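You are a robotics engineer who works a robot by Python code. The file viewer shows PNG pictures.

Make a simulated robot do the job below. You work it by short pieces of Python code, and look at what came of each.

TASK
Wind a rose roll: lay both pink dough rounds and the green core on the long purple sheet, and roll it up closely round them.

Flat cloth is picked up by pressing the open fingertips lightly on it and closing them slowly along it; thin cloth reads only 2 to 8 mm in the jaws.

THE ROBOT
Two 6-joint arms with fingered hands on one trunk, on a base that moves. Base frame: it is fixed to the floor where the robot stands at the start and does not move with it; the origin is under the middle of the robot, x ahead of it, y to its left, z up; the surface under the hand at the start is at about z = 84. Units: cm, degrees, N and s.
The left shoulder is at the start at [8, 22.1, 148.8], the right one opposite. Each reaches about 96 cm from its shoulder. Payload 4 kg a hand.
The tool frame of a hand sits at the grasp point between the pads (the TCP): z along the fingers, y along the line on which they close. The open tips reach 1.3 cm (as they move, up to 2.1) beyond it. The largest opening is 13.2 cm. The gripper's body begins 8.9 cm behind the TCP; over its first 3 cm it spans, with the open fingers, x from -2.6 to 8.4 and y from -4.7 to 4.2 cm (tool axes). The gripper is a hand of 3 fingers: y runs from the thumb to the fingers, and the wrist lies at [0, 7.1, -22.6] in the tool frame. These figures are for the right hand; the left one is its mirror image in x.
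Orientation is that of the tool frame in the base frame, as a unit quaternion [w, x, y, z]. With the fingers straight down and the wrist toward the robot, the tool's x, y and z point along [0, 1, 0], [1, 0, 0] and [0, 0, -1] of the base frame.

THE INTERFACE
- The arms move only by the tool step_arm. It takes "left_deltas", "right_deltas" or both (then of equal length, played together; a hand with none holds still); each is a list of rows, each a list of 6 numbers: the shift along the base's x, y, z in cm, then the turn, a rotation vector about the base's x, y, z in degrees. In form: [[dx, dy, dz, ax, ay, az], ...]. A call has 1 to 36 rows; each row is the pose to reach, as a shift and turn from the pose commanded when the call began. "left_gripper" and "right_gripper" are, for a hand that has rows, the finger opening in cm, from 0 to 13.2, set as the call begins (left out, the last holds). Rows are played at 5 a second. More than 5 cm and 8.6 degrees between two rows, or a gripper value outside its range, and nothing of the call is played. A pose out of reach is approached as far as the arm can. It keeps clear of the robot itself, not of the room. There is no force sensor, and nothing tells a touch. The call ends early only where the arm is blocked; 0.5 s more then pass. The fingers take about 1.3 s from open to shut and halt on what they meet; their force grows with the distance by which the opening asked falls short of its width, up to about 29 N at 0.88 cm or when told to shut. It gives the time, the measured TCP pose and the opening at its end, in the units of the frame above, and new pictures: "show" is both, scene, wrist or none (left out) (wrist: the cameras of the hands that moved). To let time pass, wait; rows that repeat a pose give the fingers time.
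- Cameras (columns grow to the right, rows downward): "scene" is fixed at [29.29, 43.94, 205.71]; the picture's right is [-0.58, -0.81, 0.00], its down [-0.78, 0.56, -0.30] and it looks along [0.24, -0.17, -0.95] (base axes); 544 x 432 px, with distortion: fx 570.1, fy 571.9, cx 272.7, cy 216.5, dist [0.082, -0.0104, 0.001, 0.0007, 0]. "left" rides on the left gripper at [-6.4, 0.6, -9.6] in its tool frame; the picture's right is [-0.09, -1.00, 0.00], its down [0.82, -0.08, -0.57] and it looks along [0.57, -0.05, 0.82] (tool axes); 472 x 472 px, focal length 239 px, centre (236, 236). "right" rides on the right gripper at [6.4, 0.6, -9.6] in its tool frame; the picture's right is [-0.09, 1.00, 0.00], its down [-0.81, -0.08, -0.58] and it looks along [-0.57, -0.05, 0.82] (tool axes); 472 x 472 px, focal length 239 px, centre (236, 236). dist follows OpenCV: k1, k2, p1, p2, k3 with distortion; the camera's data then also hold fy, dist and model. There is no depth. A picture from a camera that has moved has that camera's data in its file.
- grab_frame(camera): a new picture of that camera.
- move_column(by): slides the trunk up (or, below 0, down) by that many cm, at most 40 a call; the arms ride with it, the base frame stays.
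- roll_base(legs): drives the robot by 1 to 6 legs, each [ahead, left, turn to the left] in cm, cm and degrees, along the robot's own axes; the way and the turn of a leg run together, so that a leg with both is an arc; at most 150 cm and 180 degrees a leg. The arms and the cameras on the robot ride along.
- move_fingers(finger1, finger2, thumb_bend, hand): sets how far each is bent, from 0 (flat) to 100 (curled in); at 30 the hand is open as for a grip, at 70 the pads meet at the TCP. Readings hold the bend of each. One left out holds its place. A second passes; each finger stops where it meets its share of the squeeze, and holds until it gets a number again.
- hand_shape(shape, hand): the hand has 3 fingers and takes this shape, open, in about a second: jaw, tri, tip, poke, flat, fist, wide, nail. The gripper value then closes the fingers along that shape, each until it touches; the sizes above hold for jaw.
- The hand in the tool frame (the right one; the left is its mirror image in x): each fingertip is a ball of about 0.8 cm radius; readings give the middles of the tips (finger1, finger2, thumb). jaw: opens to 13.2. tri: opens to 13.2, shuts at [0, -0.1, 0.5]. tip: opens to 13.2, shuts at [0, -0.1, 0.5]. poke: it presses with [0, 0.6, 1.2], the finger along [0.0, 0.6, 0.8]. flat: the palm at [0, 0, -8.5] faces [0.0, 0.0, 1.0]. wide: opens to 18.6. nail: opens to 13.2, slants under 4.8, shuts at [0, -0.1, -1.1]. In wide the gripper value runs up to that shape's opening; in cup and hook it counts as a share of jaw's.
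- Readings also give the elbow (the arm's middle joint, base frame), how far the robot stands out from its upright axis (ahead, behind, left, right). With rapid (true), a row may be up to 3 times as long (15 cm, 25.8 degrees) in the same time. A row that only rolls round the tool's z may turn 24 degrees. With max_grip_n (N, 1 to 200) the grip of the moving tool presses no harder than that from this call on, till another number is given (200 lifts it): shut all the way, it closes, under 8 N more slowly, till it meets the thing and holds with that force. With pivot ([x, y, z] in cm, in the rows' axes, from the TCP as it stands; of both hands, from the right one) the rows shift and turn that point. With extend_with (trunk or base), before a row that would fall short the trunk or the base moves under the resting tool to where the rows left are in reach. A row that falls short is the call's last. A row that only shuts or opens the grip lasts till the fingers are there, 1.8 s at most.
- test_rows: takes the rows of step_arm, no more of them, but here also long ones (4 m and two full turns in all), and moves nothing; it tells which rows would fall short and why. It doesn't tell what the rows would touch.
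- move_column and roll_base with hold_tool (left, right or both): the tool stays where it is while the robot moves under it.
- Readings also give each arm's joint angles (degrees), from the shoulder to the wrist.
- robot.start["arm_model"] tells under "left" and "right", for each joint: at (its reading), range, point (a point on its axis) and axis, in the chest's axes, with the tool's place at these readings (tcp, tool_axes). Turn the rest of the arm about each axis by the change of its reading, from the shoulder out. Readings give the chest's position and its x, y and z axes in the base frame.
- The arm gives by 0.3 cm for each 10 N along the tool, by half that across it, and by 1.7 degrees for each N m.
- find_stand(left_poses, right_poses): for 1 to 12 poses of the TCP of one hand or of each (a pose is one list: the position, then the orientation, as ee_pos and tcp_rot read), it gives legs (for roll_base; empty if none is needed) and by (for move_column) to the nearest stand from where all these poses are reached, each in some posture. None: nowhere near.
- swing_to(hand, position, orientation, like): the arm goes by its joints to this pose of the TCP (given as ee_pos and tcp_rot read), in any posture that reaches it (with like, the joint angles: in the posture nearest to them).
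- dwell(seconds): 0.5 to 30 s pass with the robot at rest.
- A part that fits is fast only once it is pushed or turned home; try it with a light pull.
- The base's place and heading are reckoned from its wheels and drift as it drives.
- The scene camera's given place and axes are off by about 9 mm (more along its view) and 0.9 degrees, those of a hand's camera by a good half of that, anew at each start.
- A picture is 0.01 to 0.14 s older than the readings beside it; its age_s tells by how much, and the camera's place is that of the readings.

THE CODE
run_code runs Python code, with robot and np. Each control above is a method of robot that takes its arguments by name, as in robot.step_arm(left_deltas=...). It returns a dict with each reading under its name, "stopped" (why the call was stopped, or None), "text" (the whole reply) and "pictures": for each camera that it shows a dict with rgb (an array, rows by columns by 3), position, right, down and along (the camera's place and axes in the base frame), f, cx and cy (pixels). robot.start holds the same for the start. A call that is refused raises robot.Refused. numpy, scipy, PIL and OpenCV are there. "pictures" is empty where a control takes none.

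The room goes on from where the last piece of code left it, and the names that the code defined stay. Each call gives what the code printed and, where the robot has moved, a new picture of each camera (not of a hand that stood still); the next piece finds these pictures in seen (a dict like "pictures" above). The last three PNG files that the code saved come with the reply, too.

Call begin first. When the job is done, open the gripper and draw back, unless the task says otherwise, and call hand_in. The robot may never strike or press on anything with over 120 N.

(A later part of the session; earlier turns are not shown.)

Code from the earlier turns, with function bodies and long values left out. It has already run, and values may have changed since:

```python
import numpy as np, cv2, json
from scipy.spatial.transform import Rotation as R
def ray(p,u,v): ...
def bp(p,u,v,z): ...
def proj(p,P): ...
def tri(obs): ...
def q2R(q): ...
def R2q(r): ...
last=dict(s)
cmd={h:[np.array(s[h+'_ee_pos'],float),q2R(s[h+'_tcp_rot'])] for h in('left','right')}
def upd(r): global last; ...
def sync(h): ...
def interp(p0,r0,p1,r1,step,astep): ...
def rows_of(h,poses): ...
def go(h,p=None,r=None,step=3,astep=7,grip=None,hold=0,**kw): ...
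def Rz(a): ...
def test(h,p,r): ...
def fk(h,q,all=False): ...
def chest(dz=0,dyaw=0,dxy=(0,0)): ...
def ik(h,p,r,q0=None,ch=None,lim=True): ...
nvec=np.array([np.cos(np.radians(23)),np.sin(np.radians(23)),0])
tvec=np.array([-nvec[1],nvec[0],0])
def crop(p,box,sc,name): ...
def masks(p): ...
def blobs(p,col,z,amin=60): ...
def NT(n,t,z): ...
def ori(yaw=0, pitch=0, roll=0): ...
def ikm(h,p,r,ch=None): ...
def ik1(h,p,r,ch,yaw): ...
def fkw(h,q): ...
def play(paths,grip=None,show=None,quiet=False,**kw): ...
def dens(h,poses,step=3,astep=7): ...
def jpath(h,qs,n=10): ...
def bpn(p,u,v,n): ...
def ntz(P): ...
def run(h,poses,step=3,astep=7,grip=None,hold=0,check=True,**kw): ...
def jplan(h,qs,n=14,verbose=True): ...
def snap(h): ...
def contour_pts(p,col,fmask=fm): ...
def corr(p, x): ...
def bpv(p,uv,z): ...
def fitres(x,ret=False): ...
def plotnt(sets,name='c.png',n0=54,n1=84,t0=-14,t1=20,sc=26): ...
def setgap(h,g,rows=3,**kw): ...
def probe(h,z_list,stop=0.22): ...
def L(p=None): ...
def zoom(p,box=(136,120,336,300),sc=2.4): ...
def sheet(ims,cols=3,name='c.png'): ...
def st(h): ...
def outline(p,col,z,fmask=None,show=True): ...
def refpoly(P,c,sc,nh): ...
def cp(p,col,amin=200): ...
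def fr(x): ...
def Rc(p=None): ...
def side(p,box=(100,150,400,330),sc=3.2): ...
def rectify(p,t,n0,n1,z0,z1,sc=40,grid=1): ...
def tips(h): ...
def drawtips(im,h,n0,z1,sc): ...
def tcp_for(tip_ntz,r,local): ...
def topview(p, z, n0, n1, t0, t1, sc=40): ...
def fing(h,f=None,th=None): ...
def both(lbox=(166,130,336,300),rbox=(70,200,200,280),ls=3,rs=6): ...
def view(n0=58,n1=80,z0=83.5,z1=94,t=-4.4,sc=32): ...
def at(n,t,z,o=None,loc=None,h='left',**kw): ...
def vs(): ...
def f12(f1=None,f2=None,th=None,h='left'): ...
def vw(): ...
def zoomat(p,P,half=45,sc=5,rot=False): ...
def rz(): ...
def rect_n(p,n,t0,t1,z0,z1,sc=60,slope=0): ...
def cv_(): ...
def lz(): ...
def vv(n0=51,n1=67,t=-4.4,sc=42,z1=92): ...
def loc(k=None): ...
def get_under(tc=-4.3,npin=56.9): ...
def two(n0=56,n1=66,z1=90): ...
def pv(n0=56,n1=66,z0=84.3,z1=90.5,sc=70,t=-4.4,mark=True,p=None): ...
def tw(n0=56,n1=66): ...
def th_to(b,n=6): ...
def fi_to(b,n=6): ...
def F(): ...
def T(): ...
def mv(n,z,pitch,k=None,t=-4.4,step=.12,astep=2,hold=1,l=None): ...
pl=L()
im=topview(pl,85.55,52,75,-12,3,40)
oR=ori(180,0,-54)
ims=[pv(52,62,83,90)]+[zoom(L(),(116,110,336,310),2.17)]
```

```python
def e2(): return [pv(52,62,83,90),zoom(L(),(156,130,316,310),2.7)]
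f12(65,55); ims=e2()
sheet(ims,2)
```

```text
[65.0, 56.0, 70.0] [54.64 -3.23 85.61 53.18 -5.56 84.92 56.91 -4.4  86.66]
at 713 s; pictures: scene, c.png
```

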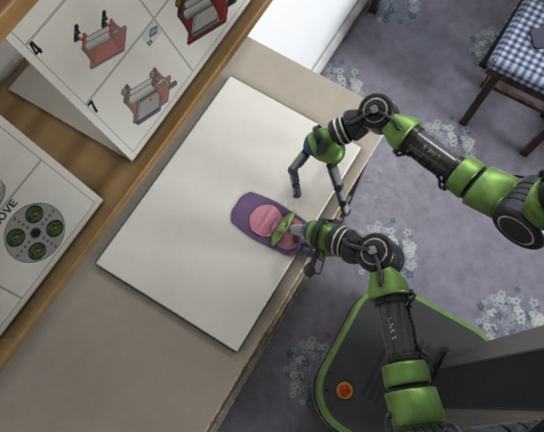

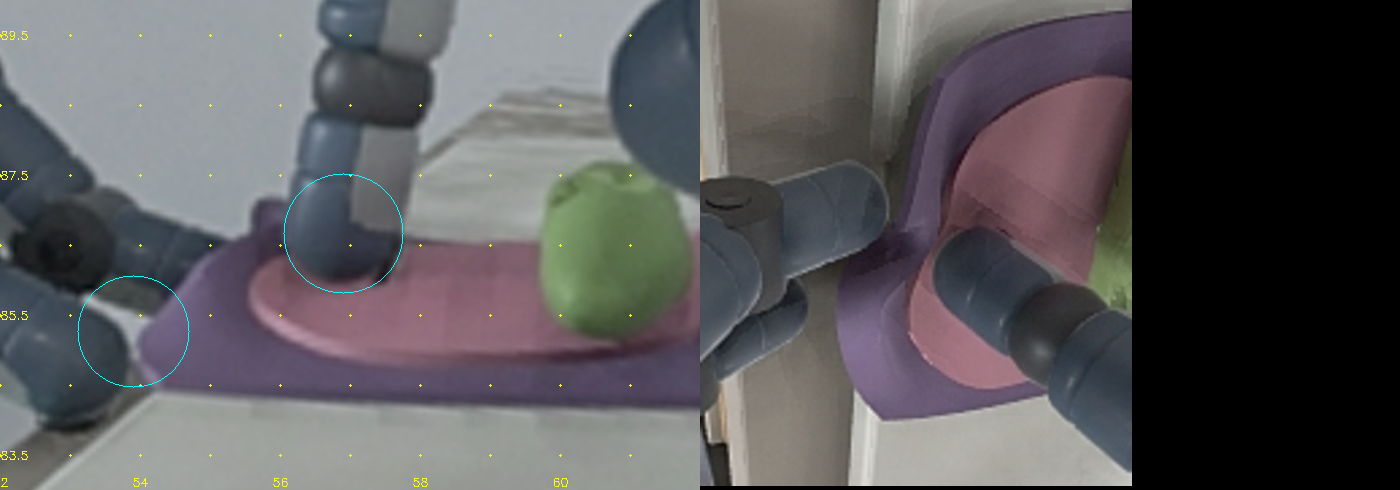

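```python
pl=L(); pr=Rc()
a=zoom(pl,(180,160,280,270),7); 
a=np.clip((a.astype(float)-20)*1.7,0,255).astype(np.uint8)
b=rectify(pr,-3.2,52.5,58,84,88.5,130)
b=np.clip((b.astype(float)-20)*1.4,0,255).astype(np.uint8)
sheet([a,b],2)
```

```text
at 713 s; pictures: c.png
```

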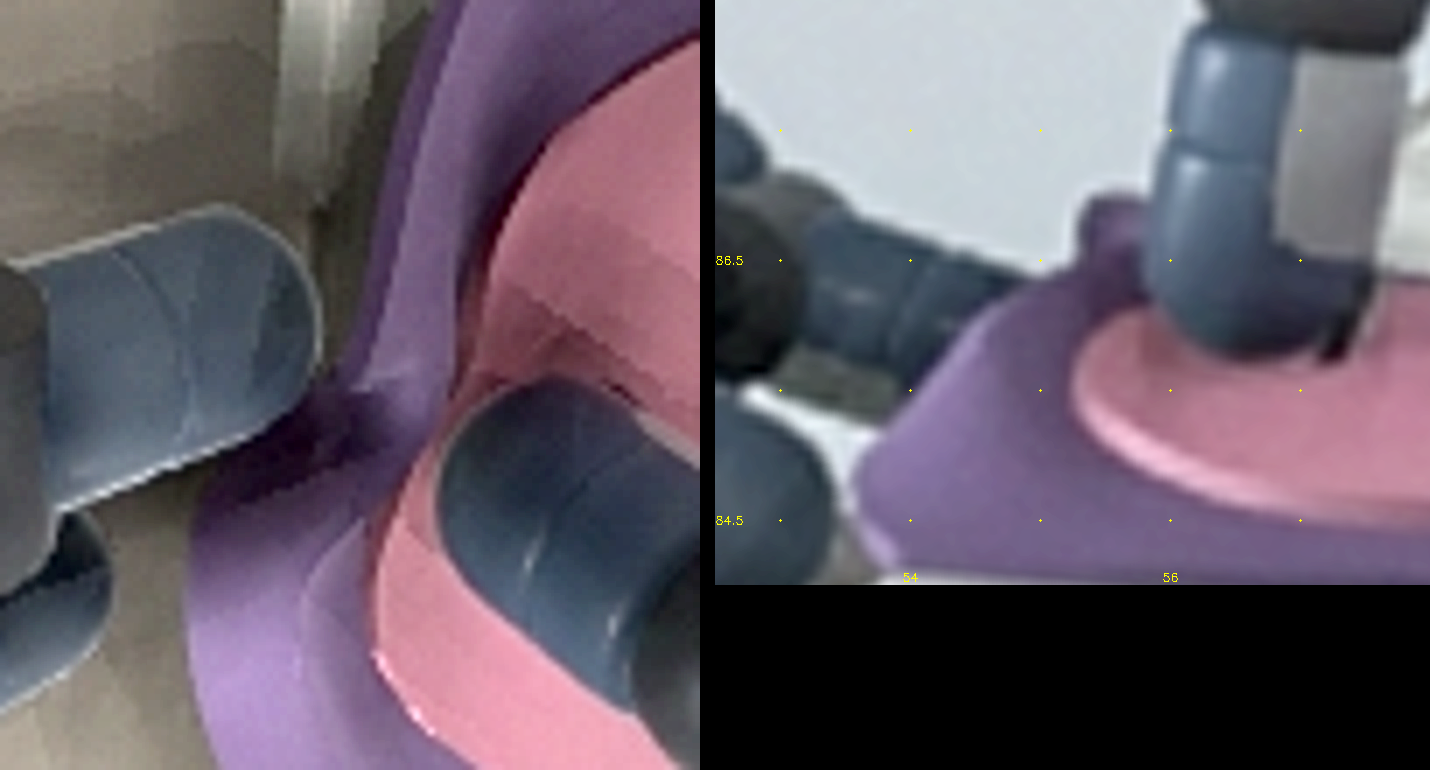

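```python
f12(56,56); f12(56,56)
mv(56.9,88.2,-24,k=1,step=.3)
th_to(50)
mv(52.6,86.8,-34,step=.4,astep=3); fi_to(61)
mv(53.25,86.6,-34,step=.3); mv(53.25,85.15,-34,step=.15,hold=2)
ims=e2()
sheet(ims,2)
```

```text
[57.0, 56.0, 70.0] [53.46 -3.14 85.03 53.38 -5.54 85.02 56.9  -4.4  86.66]
[56.0, 56.0, 70.0] [53.34 -3.13 84.97 53.39 -5.54 85.02 56.91 -4.4  86.66]
bend [56.0, 56.0, 70.0] F [53.2  -4.28 86.35] T [56.76 -4.35 87.99]
[56.0, 56.0, 50.0] [[-1.23, 3.12, 0.49], [1.18, 3.04, 0.46], [0.02, -4.18, 0.4]] [53.19 -3.07 86.32 53.24 -5.49 86.36 59.82 -4.38 89.35]
bend [56.0, 56.0, 50.0] F [52.6  -4.25 86.72] T [58.58 -4.32 90.85]
[61.0, 61.0, 50.0] [[-1.2, 2.34, 0.61], [1.14, 2.26, 0.59], [0.02, -4.18, 0.4]] [53.3  -3.08 87.02 53.35 -5.42 87.07 58.58 -4.33 90.84]
bend [61.0, 61.0, 50.0] F [53.36 -4.24 86.49] T [58.62 -4.32 90.27]
bend [61.0, 61.0, 50.0] F [53.26 -4.21 85.04] T [58.51 -4.29 88.83]
at 724 s; pictures: scene, left, c.png
```

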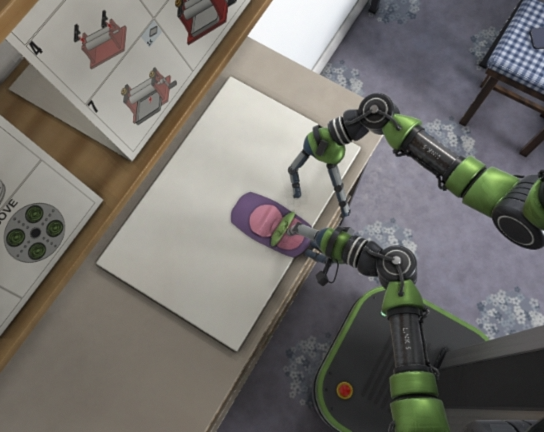

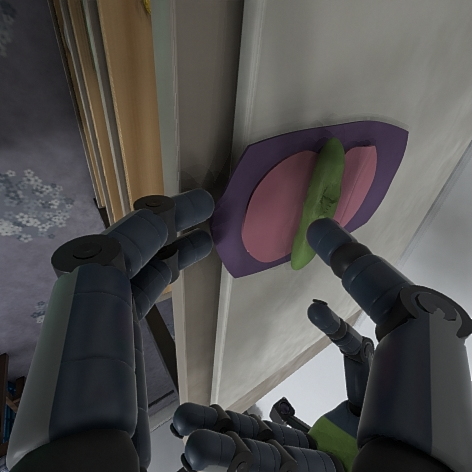

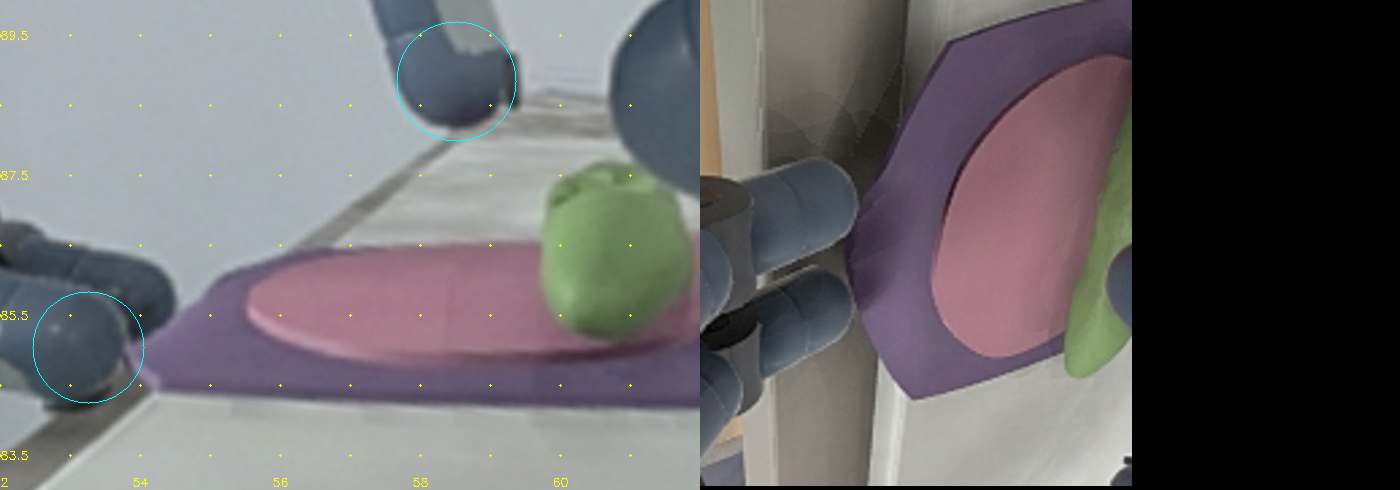

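```python
mv(53.6,85.17,-34,step=.1); ims=e2()
mv(53.95,85.8,-34,step=.1); ims+=e2()
sheet(ims,2)
```

```text
bend [61.0, 61.0, 50.0] F [53.58 -4.26 85.17] T [58.84 -4.36 88.96]
bend [61.0, 61.0, 50.0] F [53.98 -4.24 85.66] T [59.24 -4.32 89.45]
at 727 s; pictures: scene, left, c.png
```

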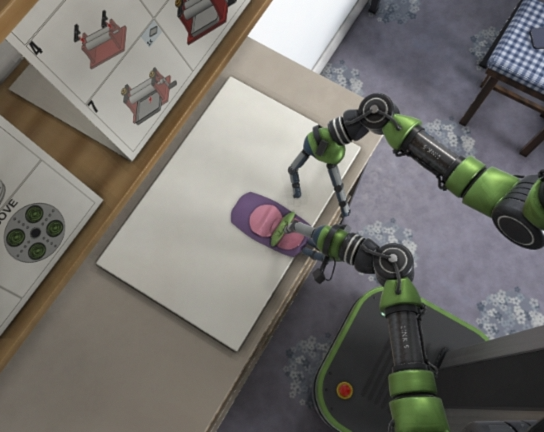

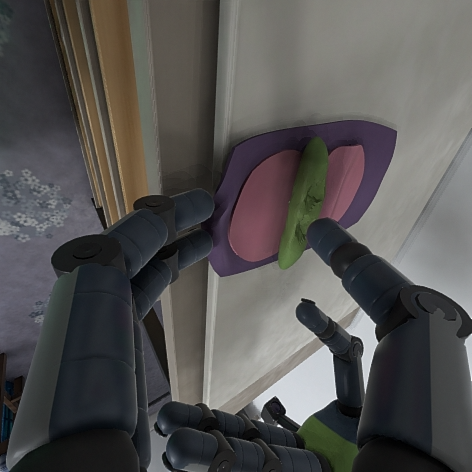

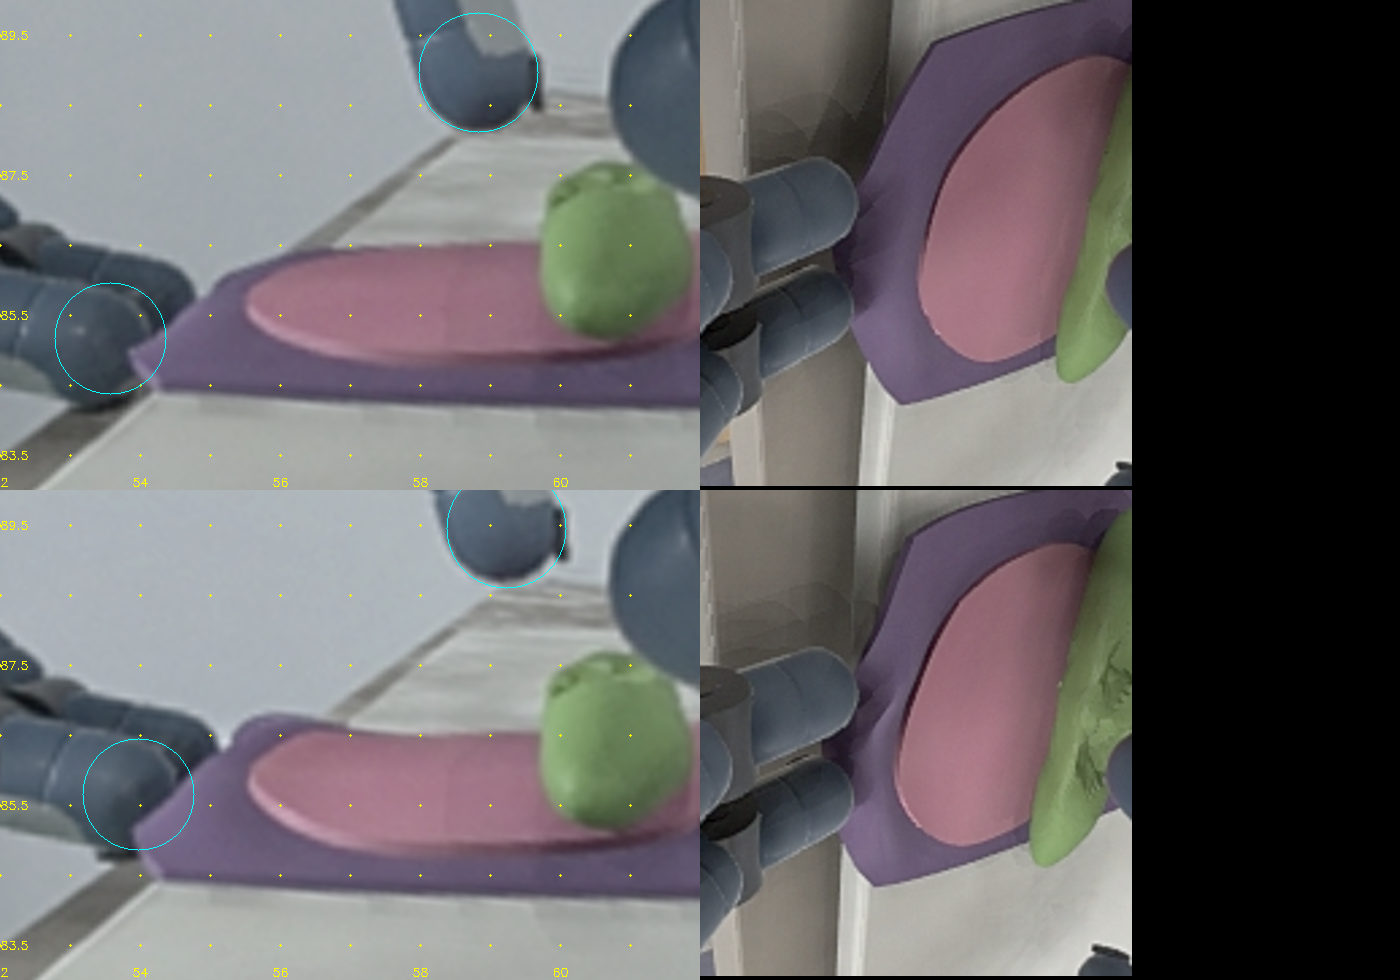

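```python
mv(54.3,86.5,-34,step=.1); ims=e2()
mv(54.9,87.1,-34,step=.1); ims+=e2()
sheet(ims,2)
```

```text
bend [61.0, 61.0, 50.0] F [54.3  -4.25 86.38] T [59.56 -4.33 90.17]
bend [61.0, 61.0, 50.0] F [54.96 -4.38 86.97] T [60.21 -4.45 90.76]
at 731 s; pictures: scene, left, c.png
```

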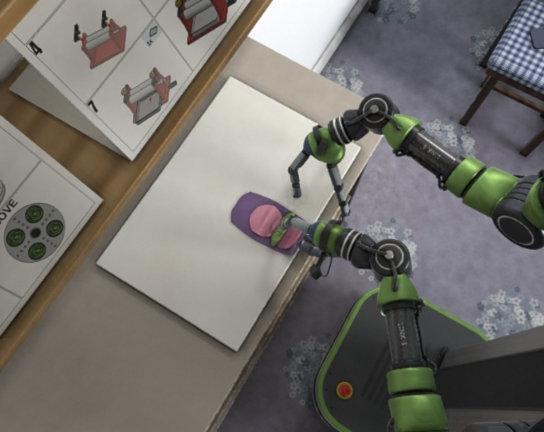

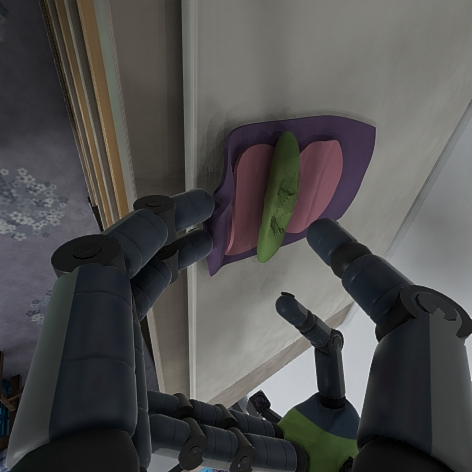

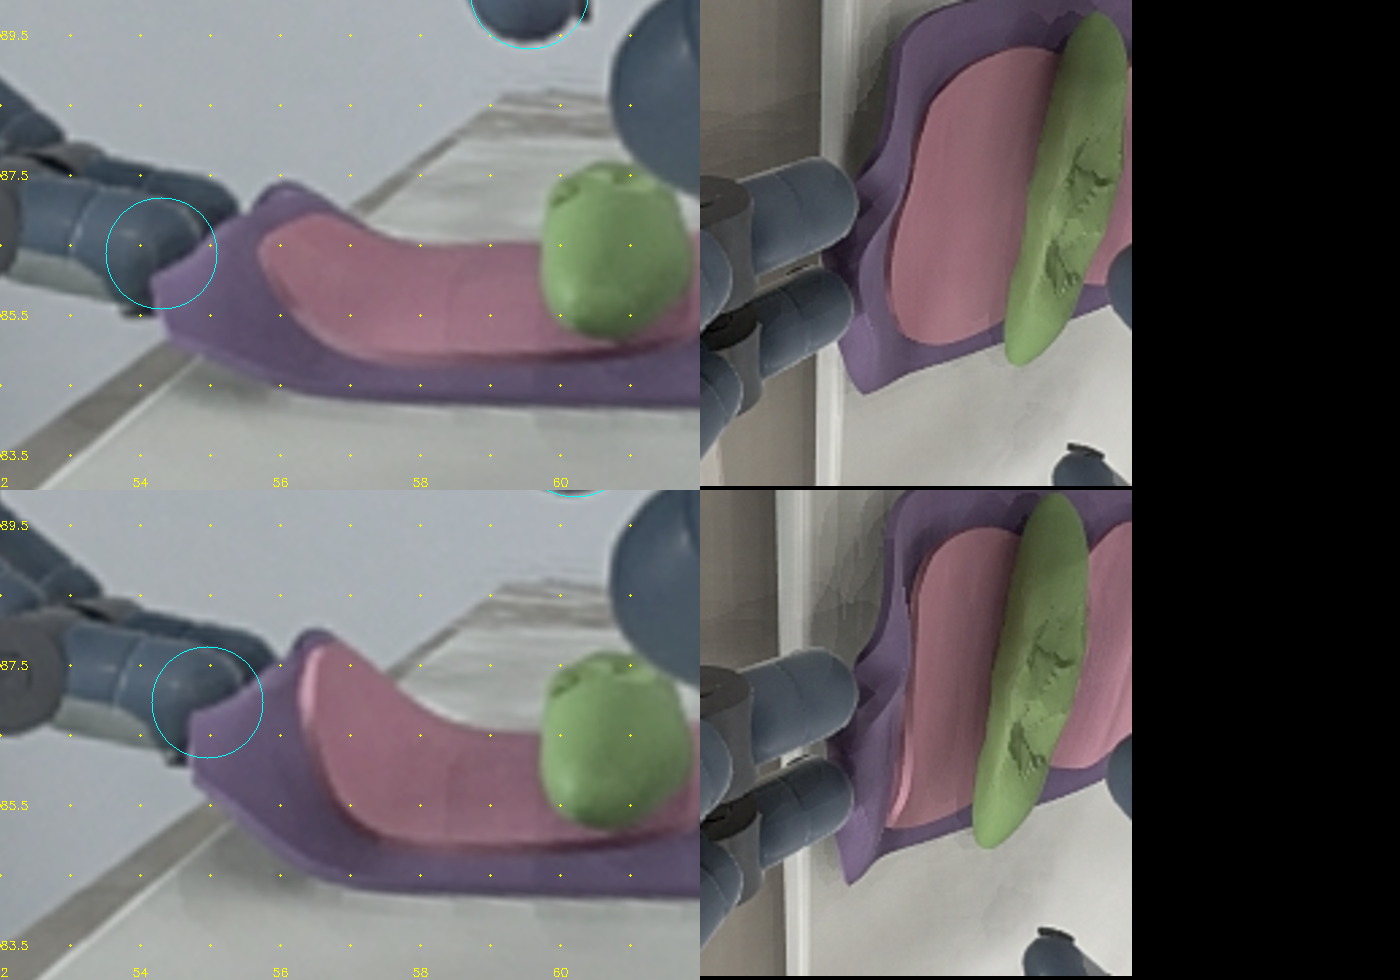

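```python
f12(None,53); ims=e2()
sheet(ims,2)
```

```text
[61.0, 54.0, 50.0] [54.94 -3.22 86.94 54.12 -5.65 86.38 60.22 -4.47 90.76]
at 733 s; pictures: scene, c.png
```

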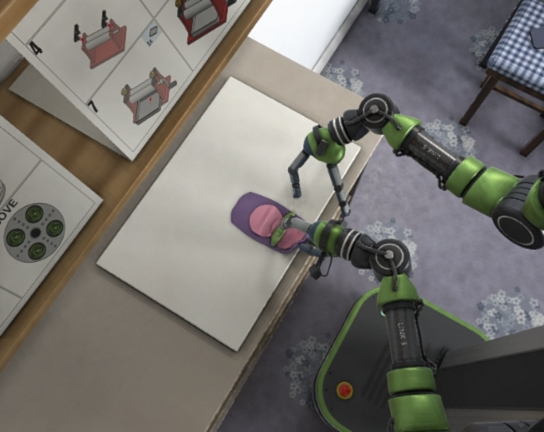

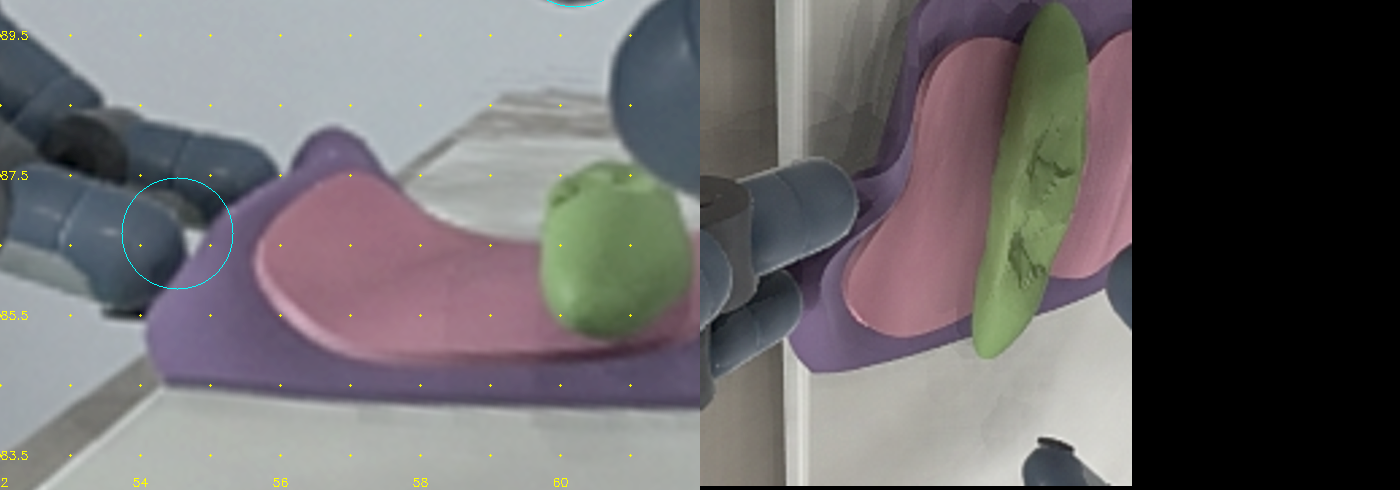

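```python
f12(None,46); ims=e2()
f12(64,None); ims+=e2()
sheet(ims,2)
```

```text
[61.0, 47.0, 50.0] [54.94 -3.21 86.94 53.09 -5.57 85.75 60.22 -4.46 90.76]
[64.0, 46.0, 50.0] [55.39 -3.25 87.33 52.96 -5.68 85.69 60.22 -4.47 90.76]
at 734 s; pictures: scene, left, c.png
```

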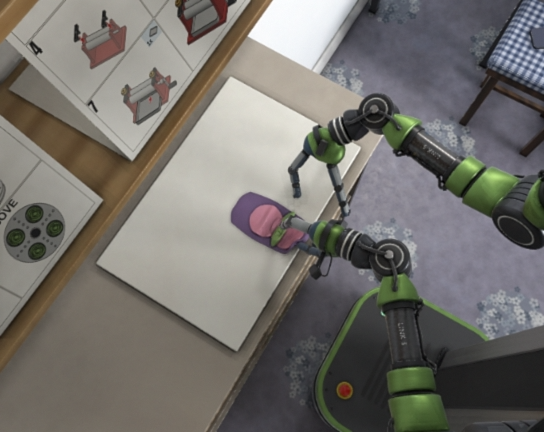

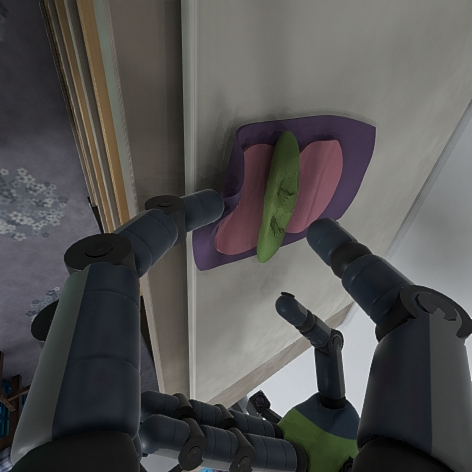

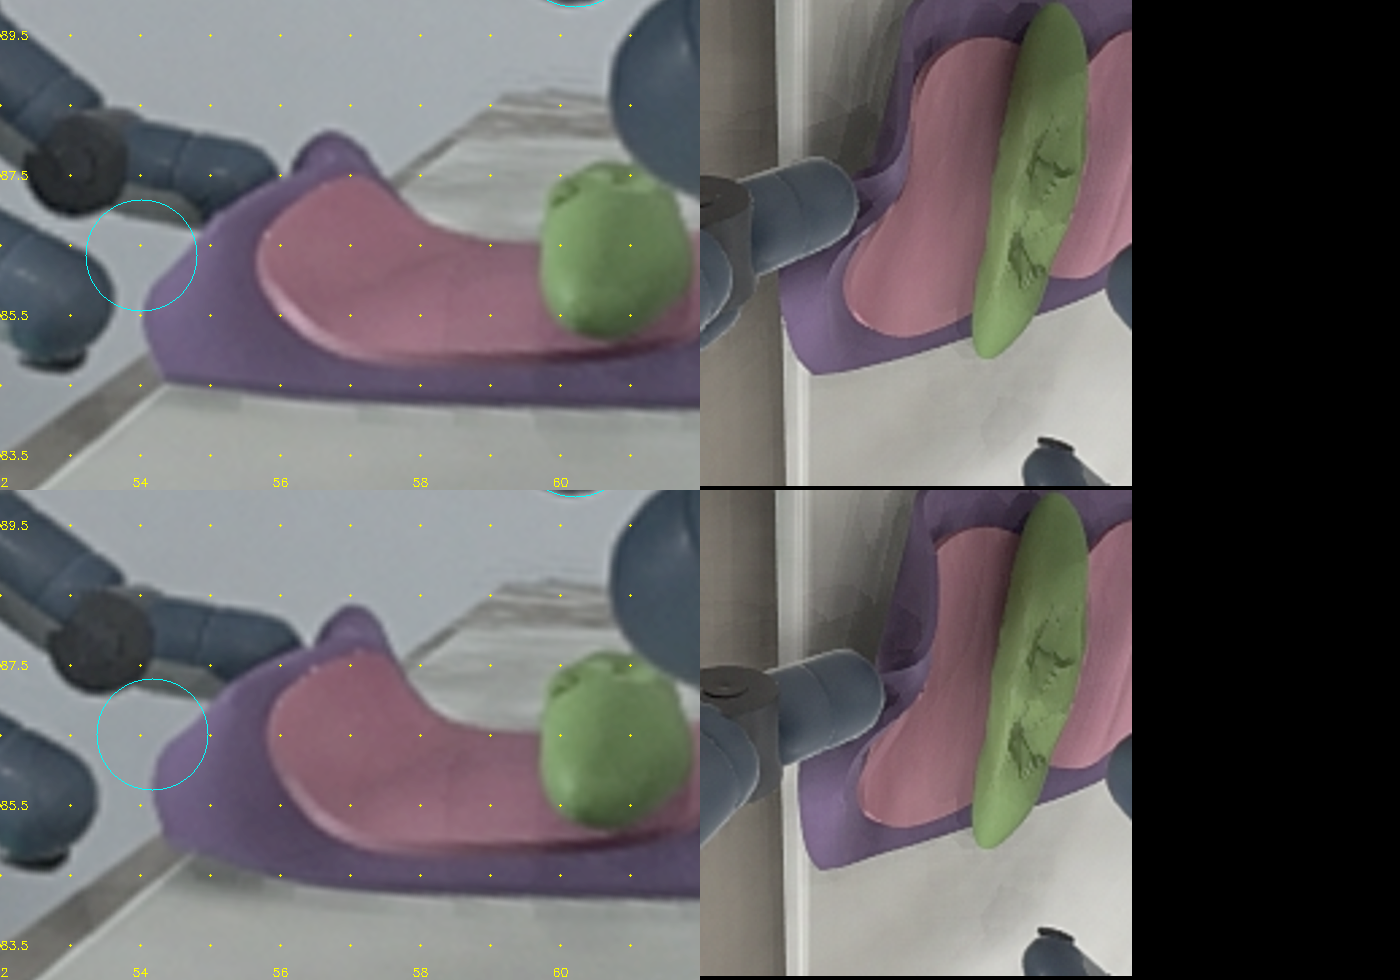

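```python
go('right',cmd['right'][0]-4*tvec,step=1,quiet=True)
def rot_about(h,P_ntz,rv,shift=(0,0,0),astep=2,step=.15):
    p0,r0=cmd[h]; P=NT(*P_ntz); rv=np.radians(np.array(rv,float)); sh=NT(*shift)
    N=int(max(1,np.ceil(np.degrees(np.linalg.norm(rv))/astep),np.ceil(np.linalg.norm(sh)/step))); path=[]
    for i in range(1,N+1):
        q=R.from_rotvec(rv*i/N); path.append((P+q.apply(p0-P)+sh*i/N,q*r0))
    path+=[path[-1]]
    tx=robot.test_rows(**{h+'_deltas':rows_of(h,path[-36:])})['text']
    if 'every row is in reach' not in tx: raise RuntimeError(tx)
    play({h:path},quiet=True); print(tips(h).ravel())
rot_about('left',tips('left')[0],nvec*20)
ims=e2(); sheet(ims,2)
```

```text
[55.17 -3.19 87.37 52.73 -4.91 85.01 60.01 -5.5  90.17]
at 738 s; pictures: scene, right, left, c.png
```

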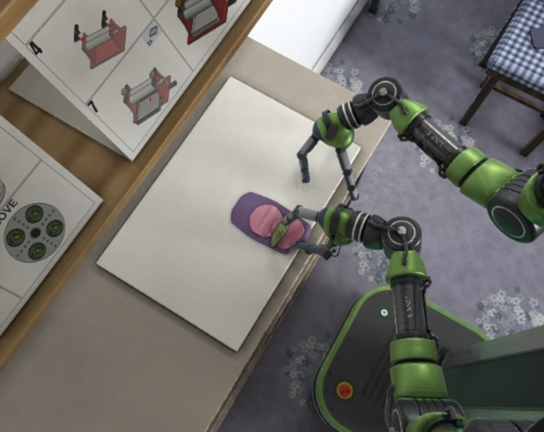

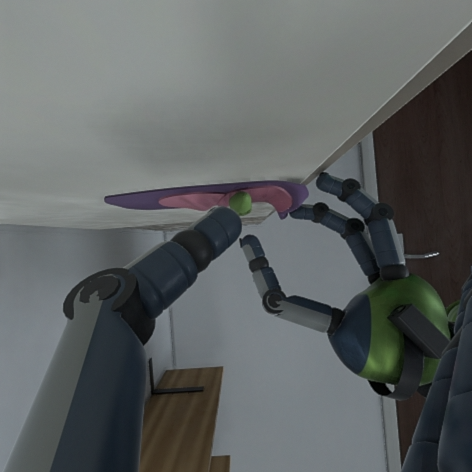

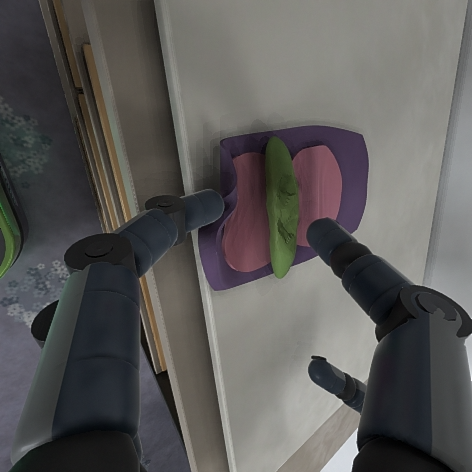

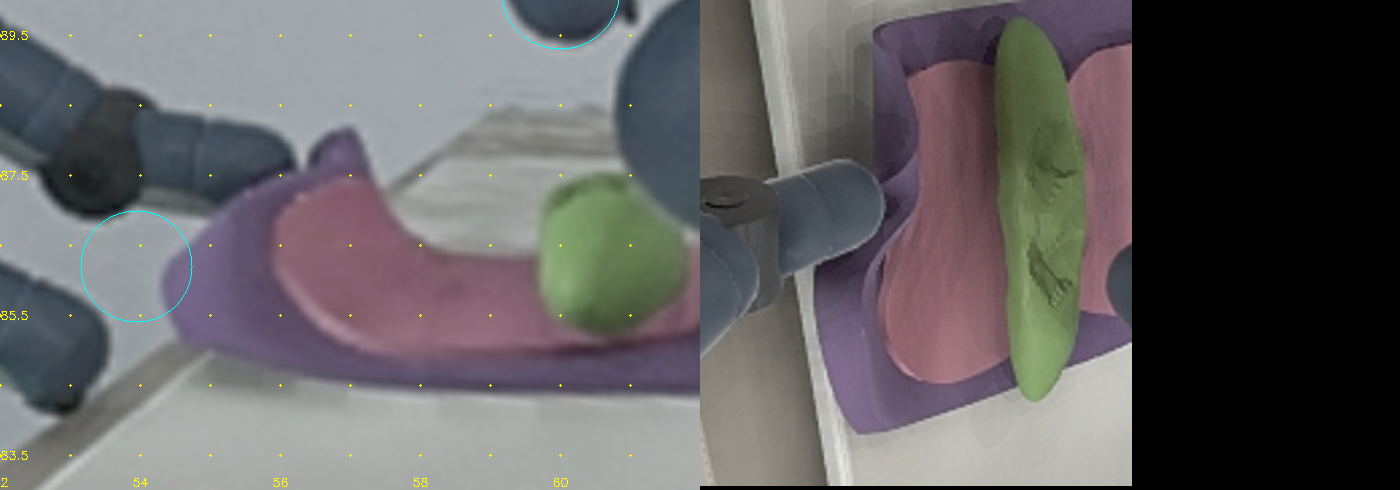

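```python
f12(None,54); f12(None,58); ims=e2()
f12(None,63); ims+=e2(); sheet(ims,2)
```

```text
[64.0, 53.0, 50.0] [55.16 -3.2  87.36 53.62 -5.11 85.58 60.   -5.51 90.16]
[64.0, 57.0, 50.0] [55.16 -3.2  87.36 54.13 -5.07 85.9  60.   -5.51 90.16]
[64.0, 62.0, 50.0] [55.16 -3.2  87.36 54.95 -5.35 86.44 60.   -5.51 90.16]
at 741 s; pictures: scene, c.png
```

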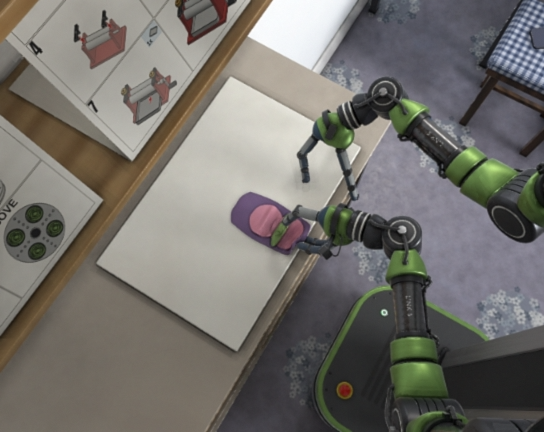

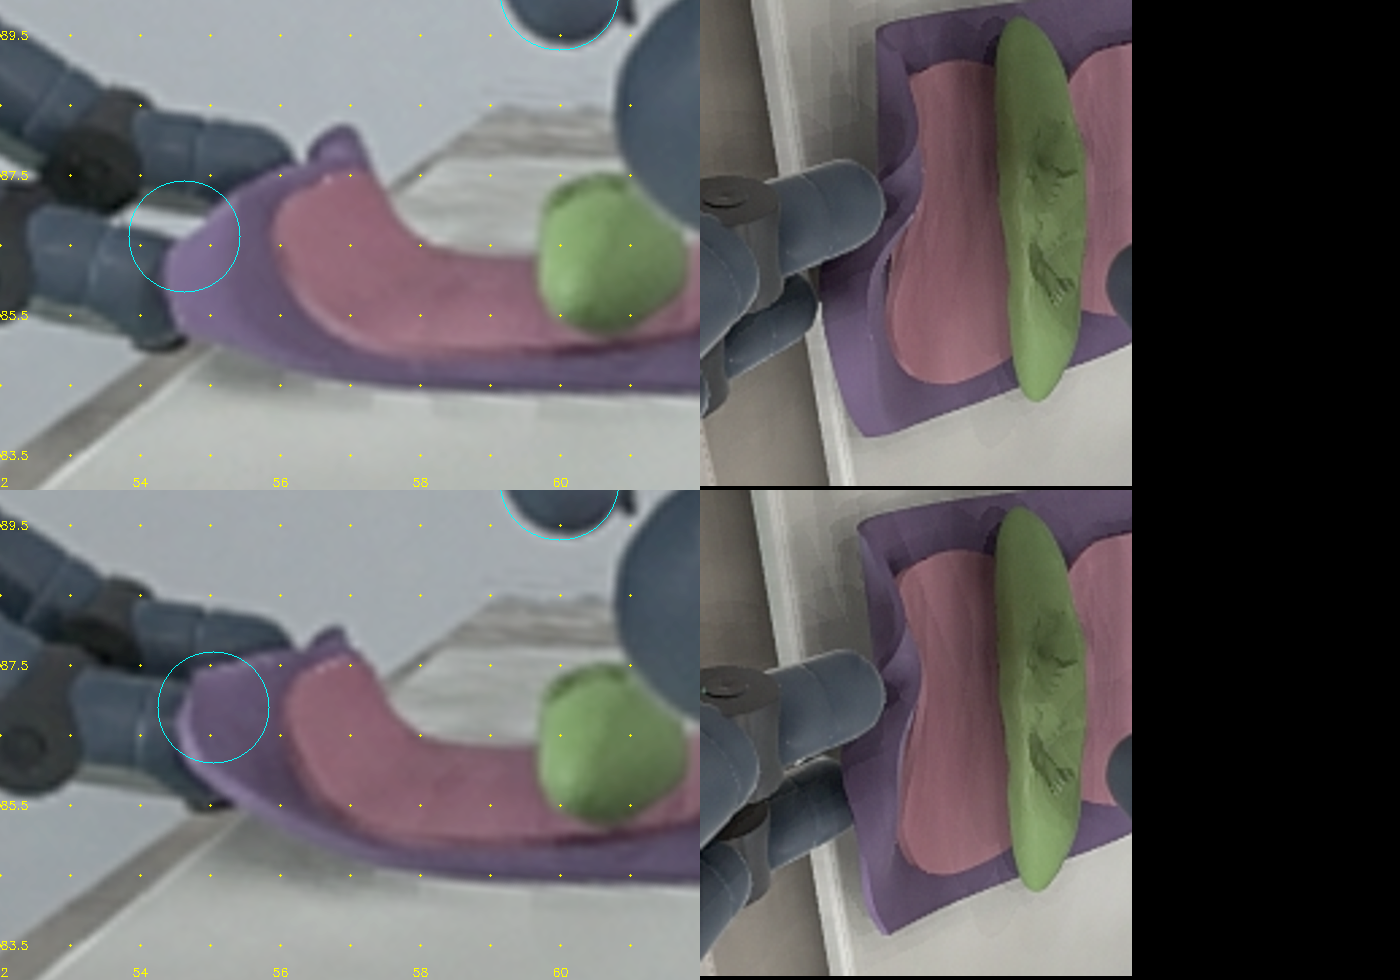

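```python
f12(None,65); f12(52,None); f12(52,None); ims=e2()
rot_about('left',tips('left')[1],-nvec*20,shift=(0.3,-.2,-0.1))
ims+=e2(); sheet(ims,2)
```

```text
[64.0, 65.0, 50.0] [55.16 -3.2  87.36 55.23 -5.49 86.63 60.   -5.51 90.16]
[56.0, 65.0, 50.0] [54.18 -2.89 86.69 55.23 -5.49 86.63 60.   -5.51 90.16]
[52.0, 65.0, 50.0] [53.55 -2.8  86.33 55.23 -5.49 86.63 60.   -5.51 90.16]
[53.88 -3.19 85.33 55.55 -5.61 86.54 60.31 -4.44 89.87]
at 747 s; pictures: scene, left, c.png
```

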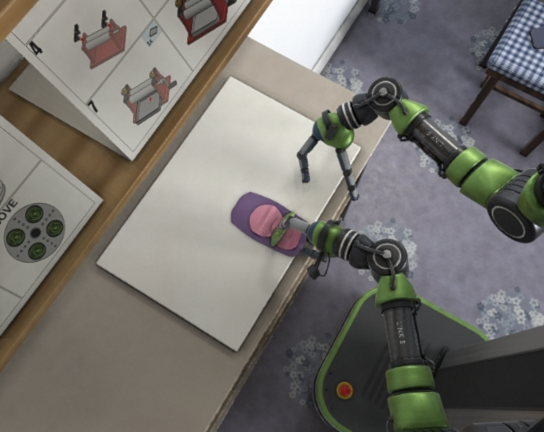

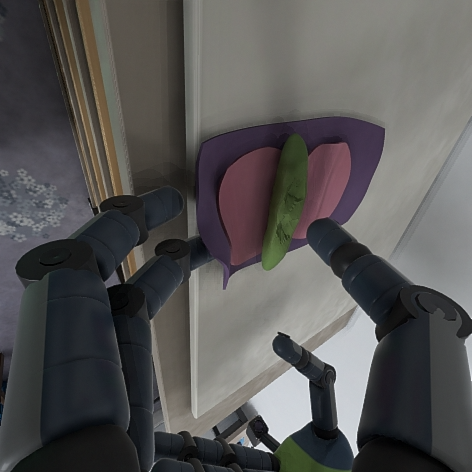

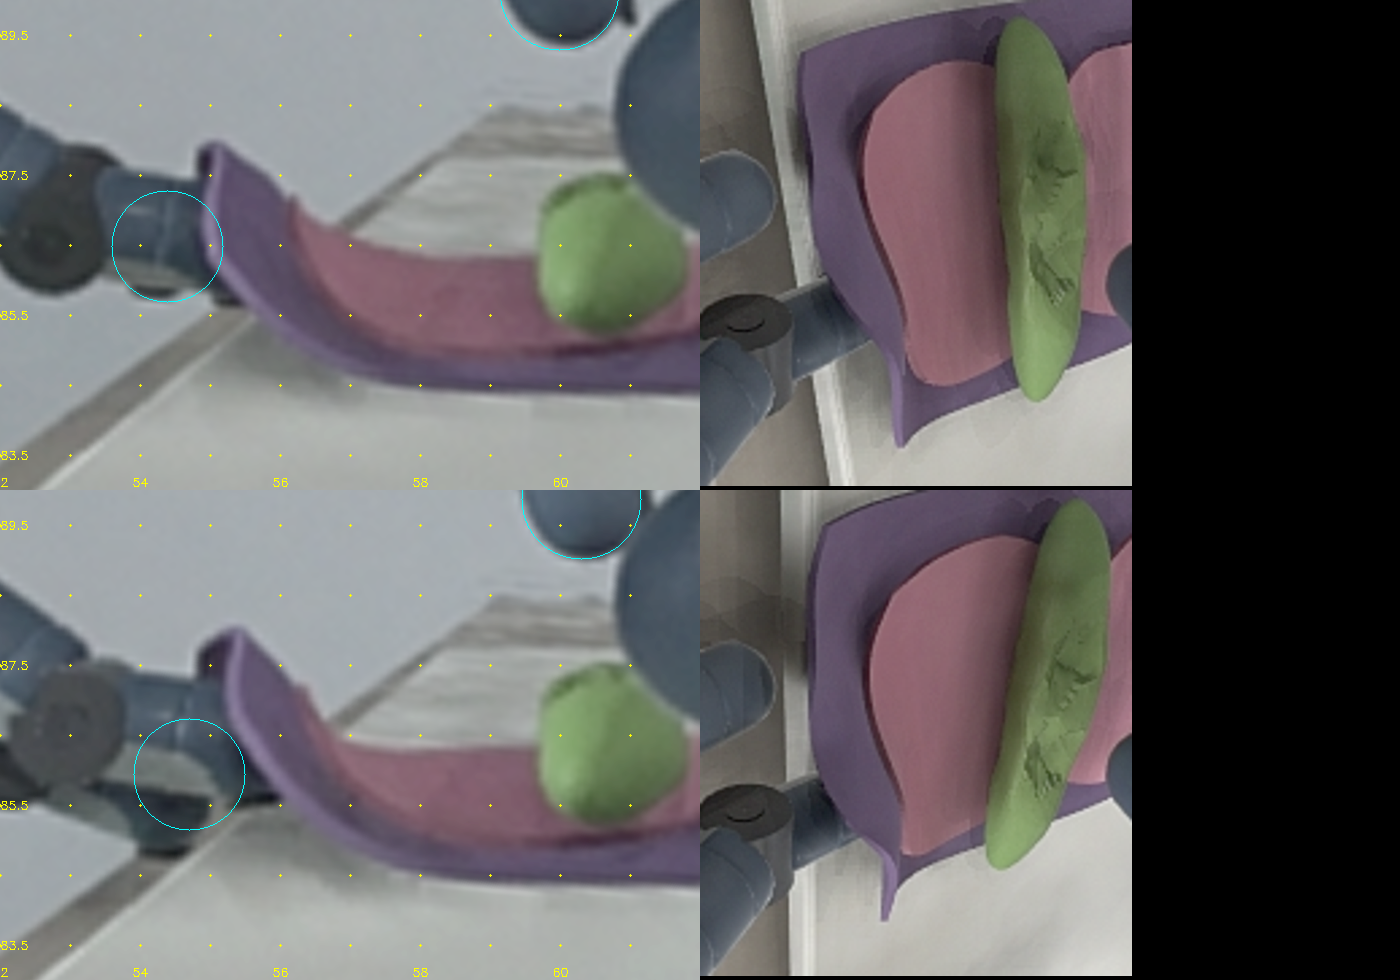

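```python
f12(59,None); ims=e2()
f12(65,None); ims+=e2(); sheet(ims,2)
```

```text
[59.0, 65.0, 50.0] [54.72 -3.31 85.88 55.55 -5.61 86.55 60.31 -4.44 89.87]
[59.0, 65.0, 50.0] [54.89 -3.25 85.93 55.47 -5.65 86.6  60.24 -4.48 89.92]
at 749 s; pictures: scene, left, c.png
```

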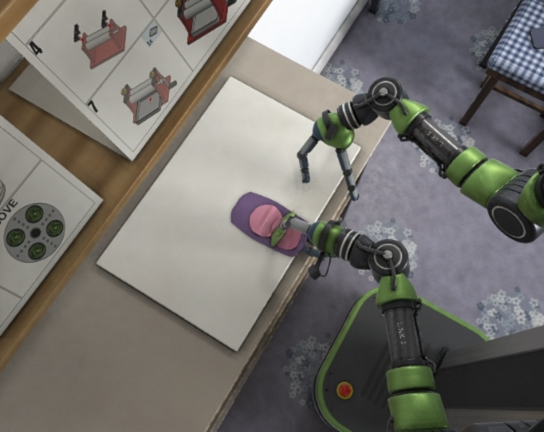

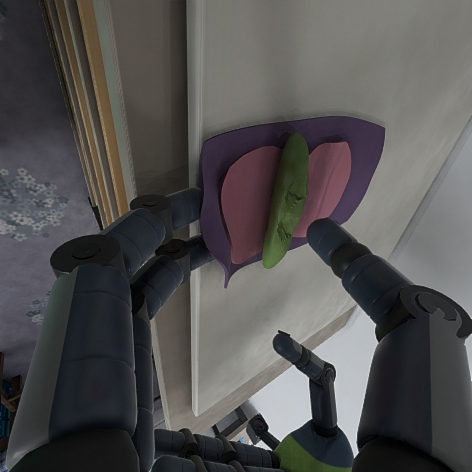

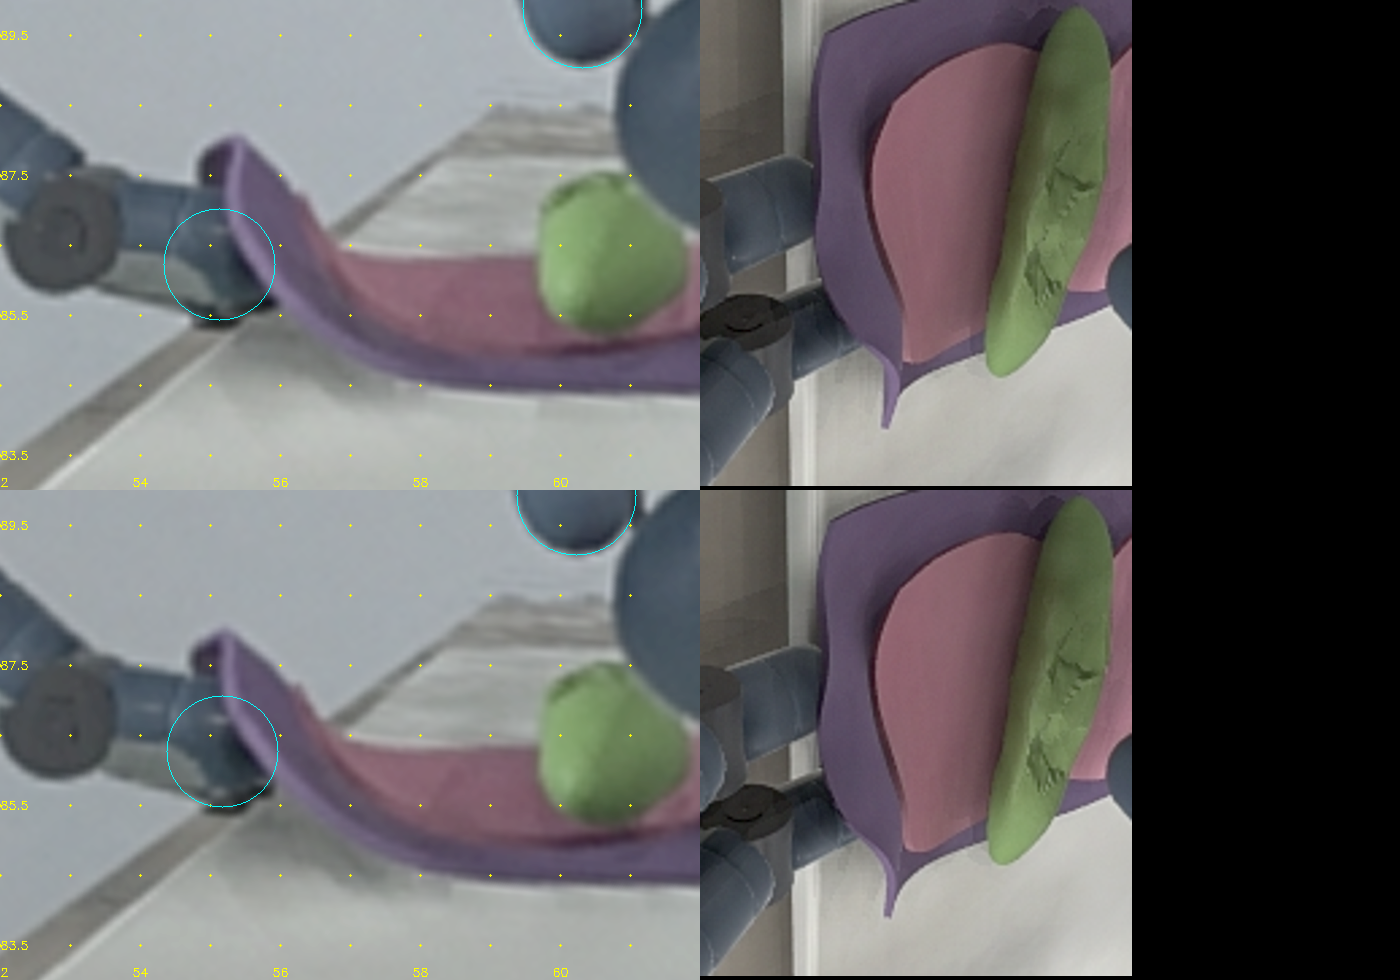

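```python
f12(58,None)
go('left',cmd['left'][0]+np.array([0,0,.55]),step=.15,hold=1,quiet=True)
f12(63,63); f12(63,63)
mv(55.9,86.5,-34,step=.12); ims=e2()
mv(57.4,86.45,-36,step=.15); ims+=tw(53,63); sheet(ims,2)
```

```text
[56.0, 65.0, 50.0] [54.68 -3.18 85.64 55.65 -5.61 86.58 60.42 -4.44 89.9 ]
[63.0, 63.0, 50.0] [55.24 -3.21 86.79 55.48 -5.63 86.8  60.37 -4.46 90.4 ]
[63.0, 63.0, 50.0] [55.24 -3.21 86.8  55.48 -5.63 86.81 60.37 -4.46 90.41]
bend [63.0, 63.0, 50.0] F [55.89 -4.41 86.3 ] T [60.9  -4.45 89.91]
bend [63.0, 63.0, 50.0] F [57.28 -4.37 86.27] T [62.18 -4.41 90.03]
at 757 s; pictures: scene, left, c.png
```

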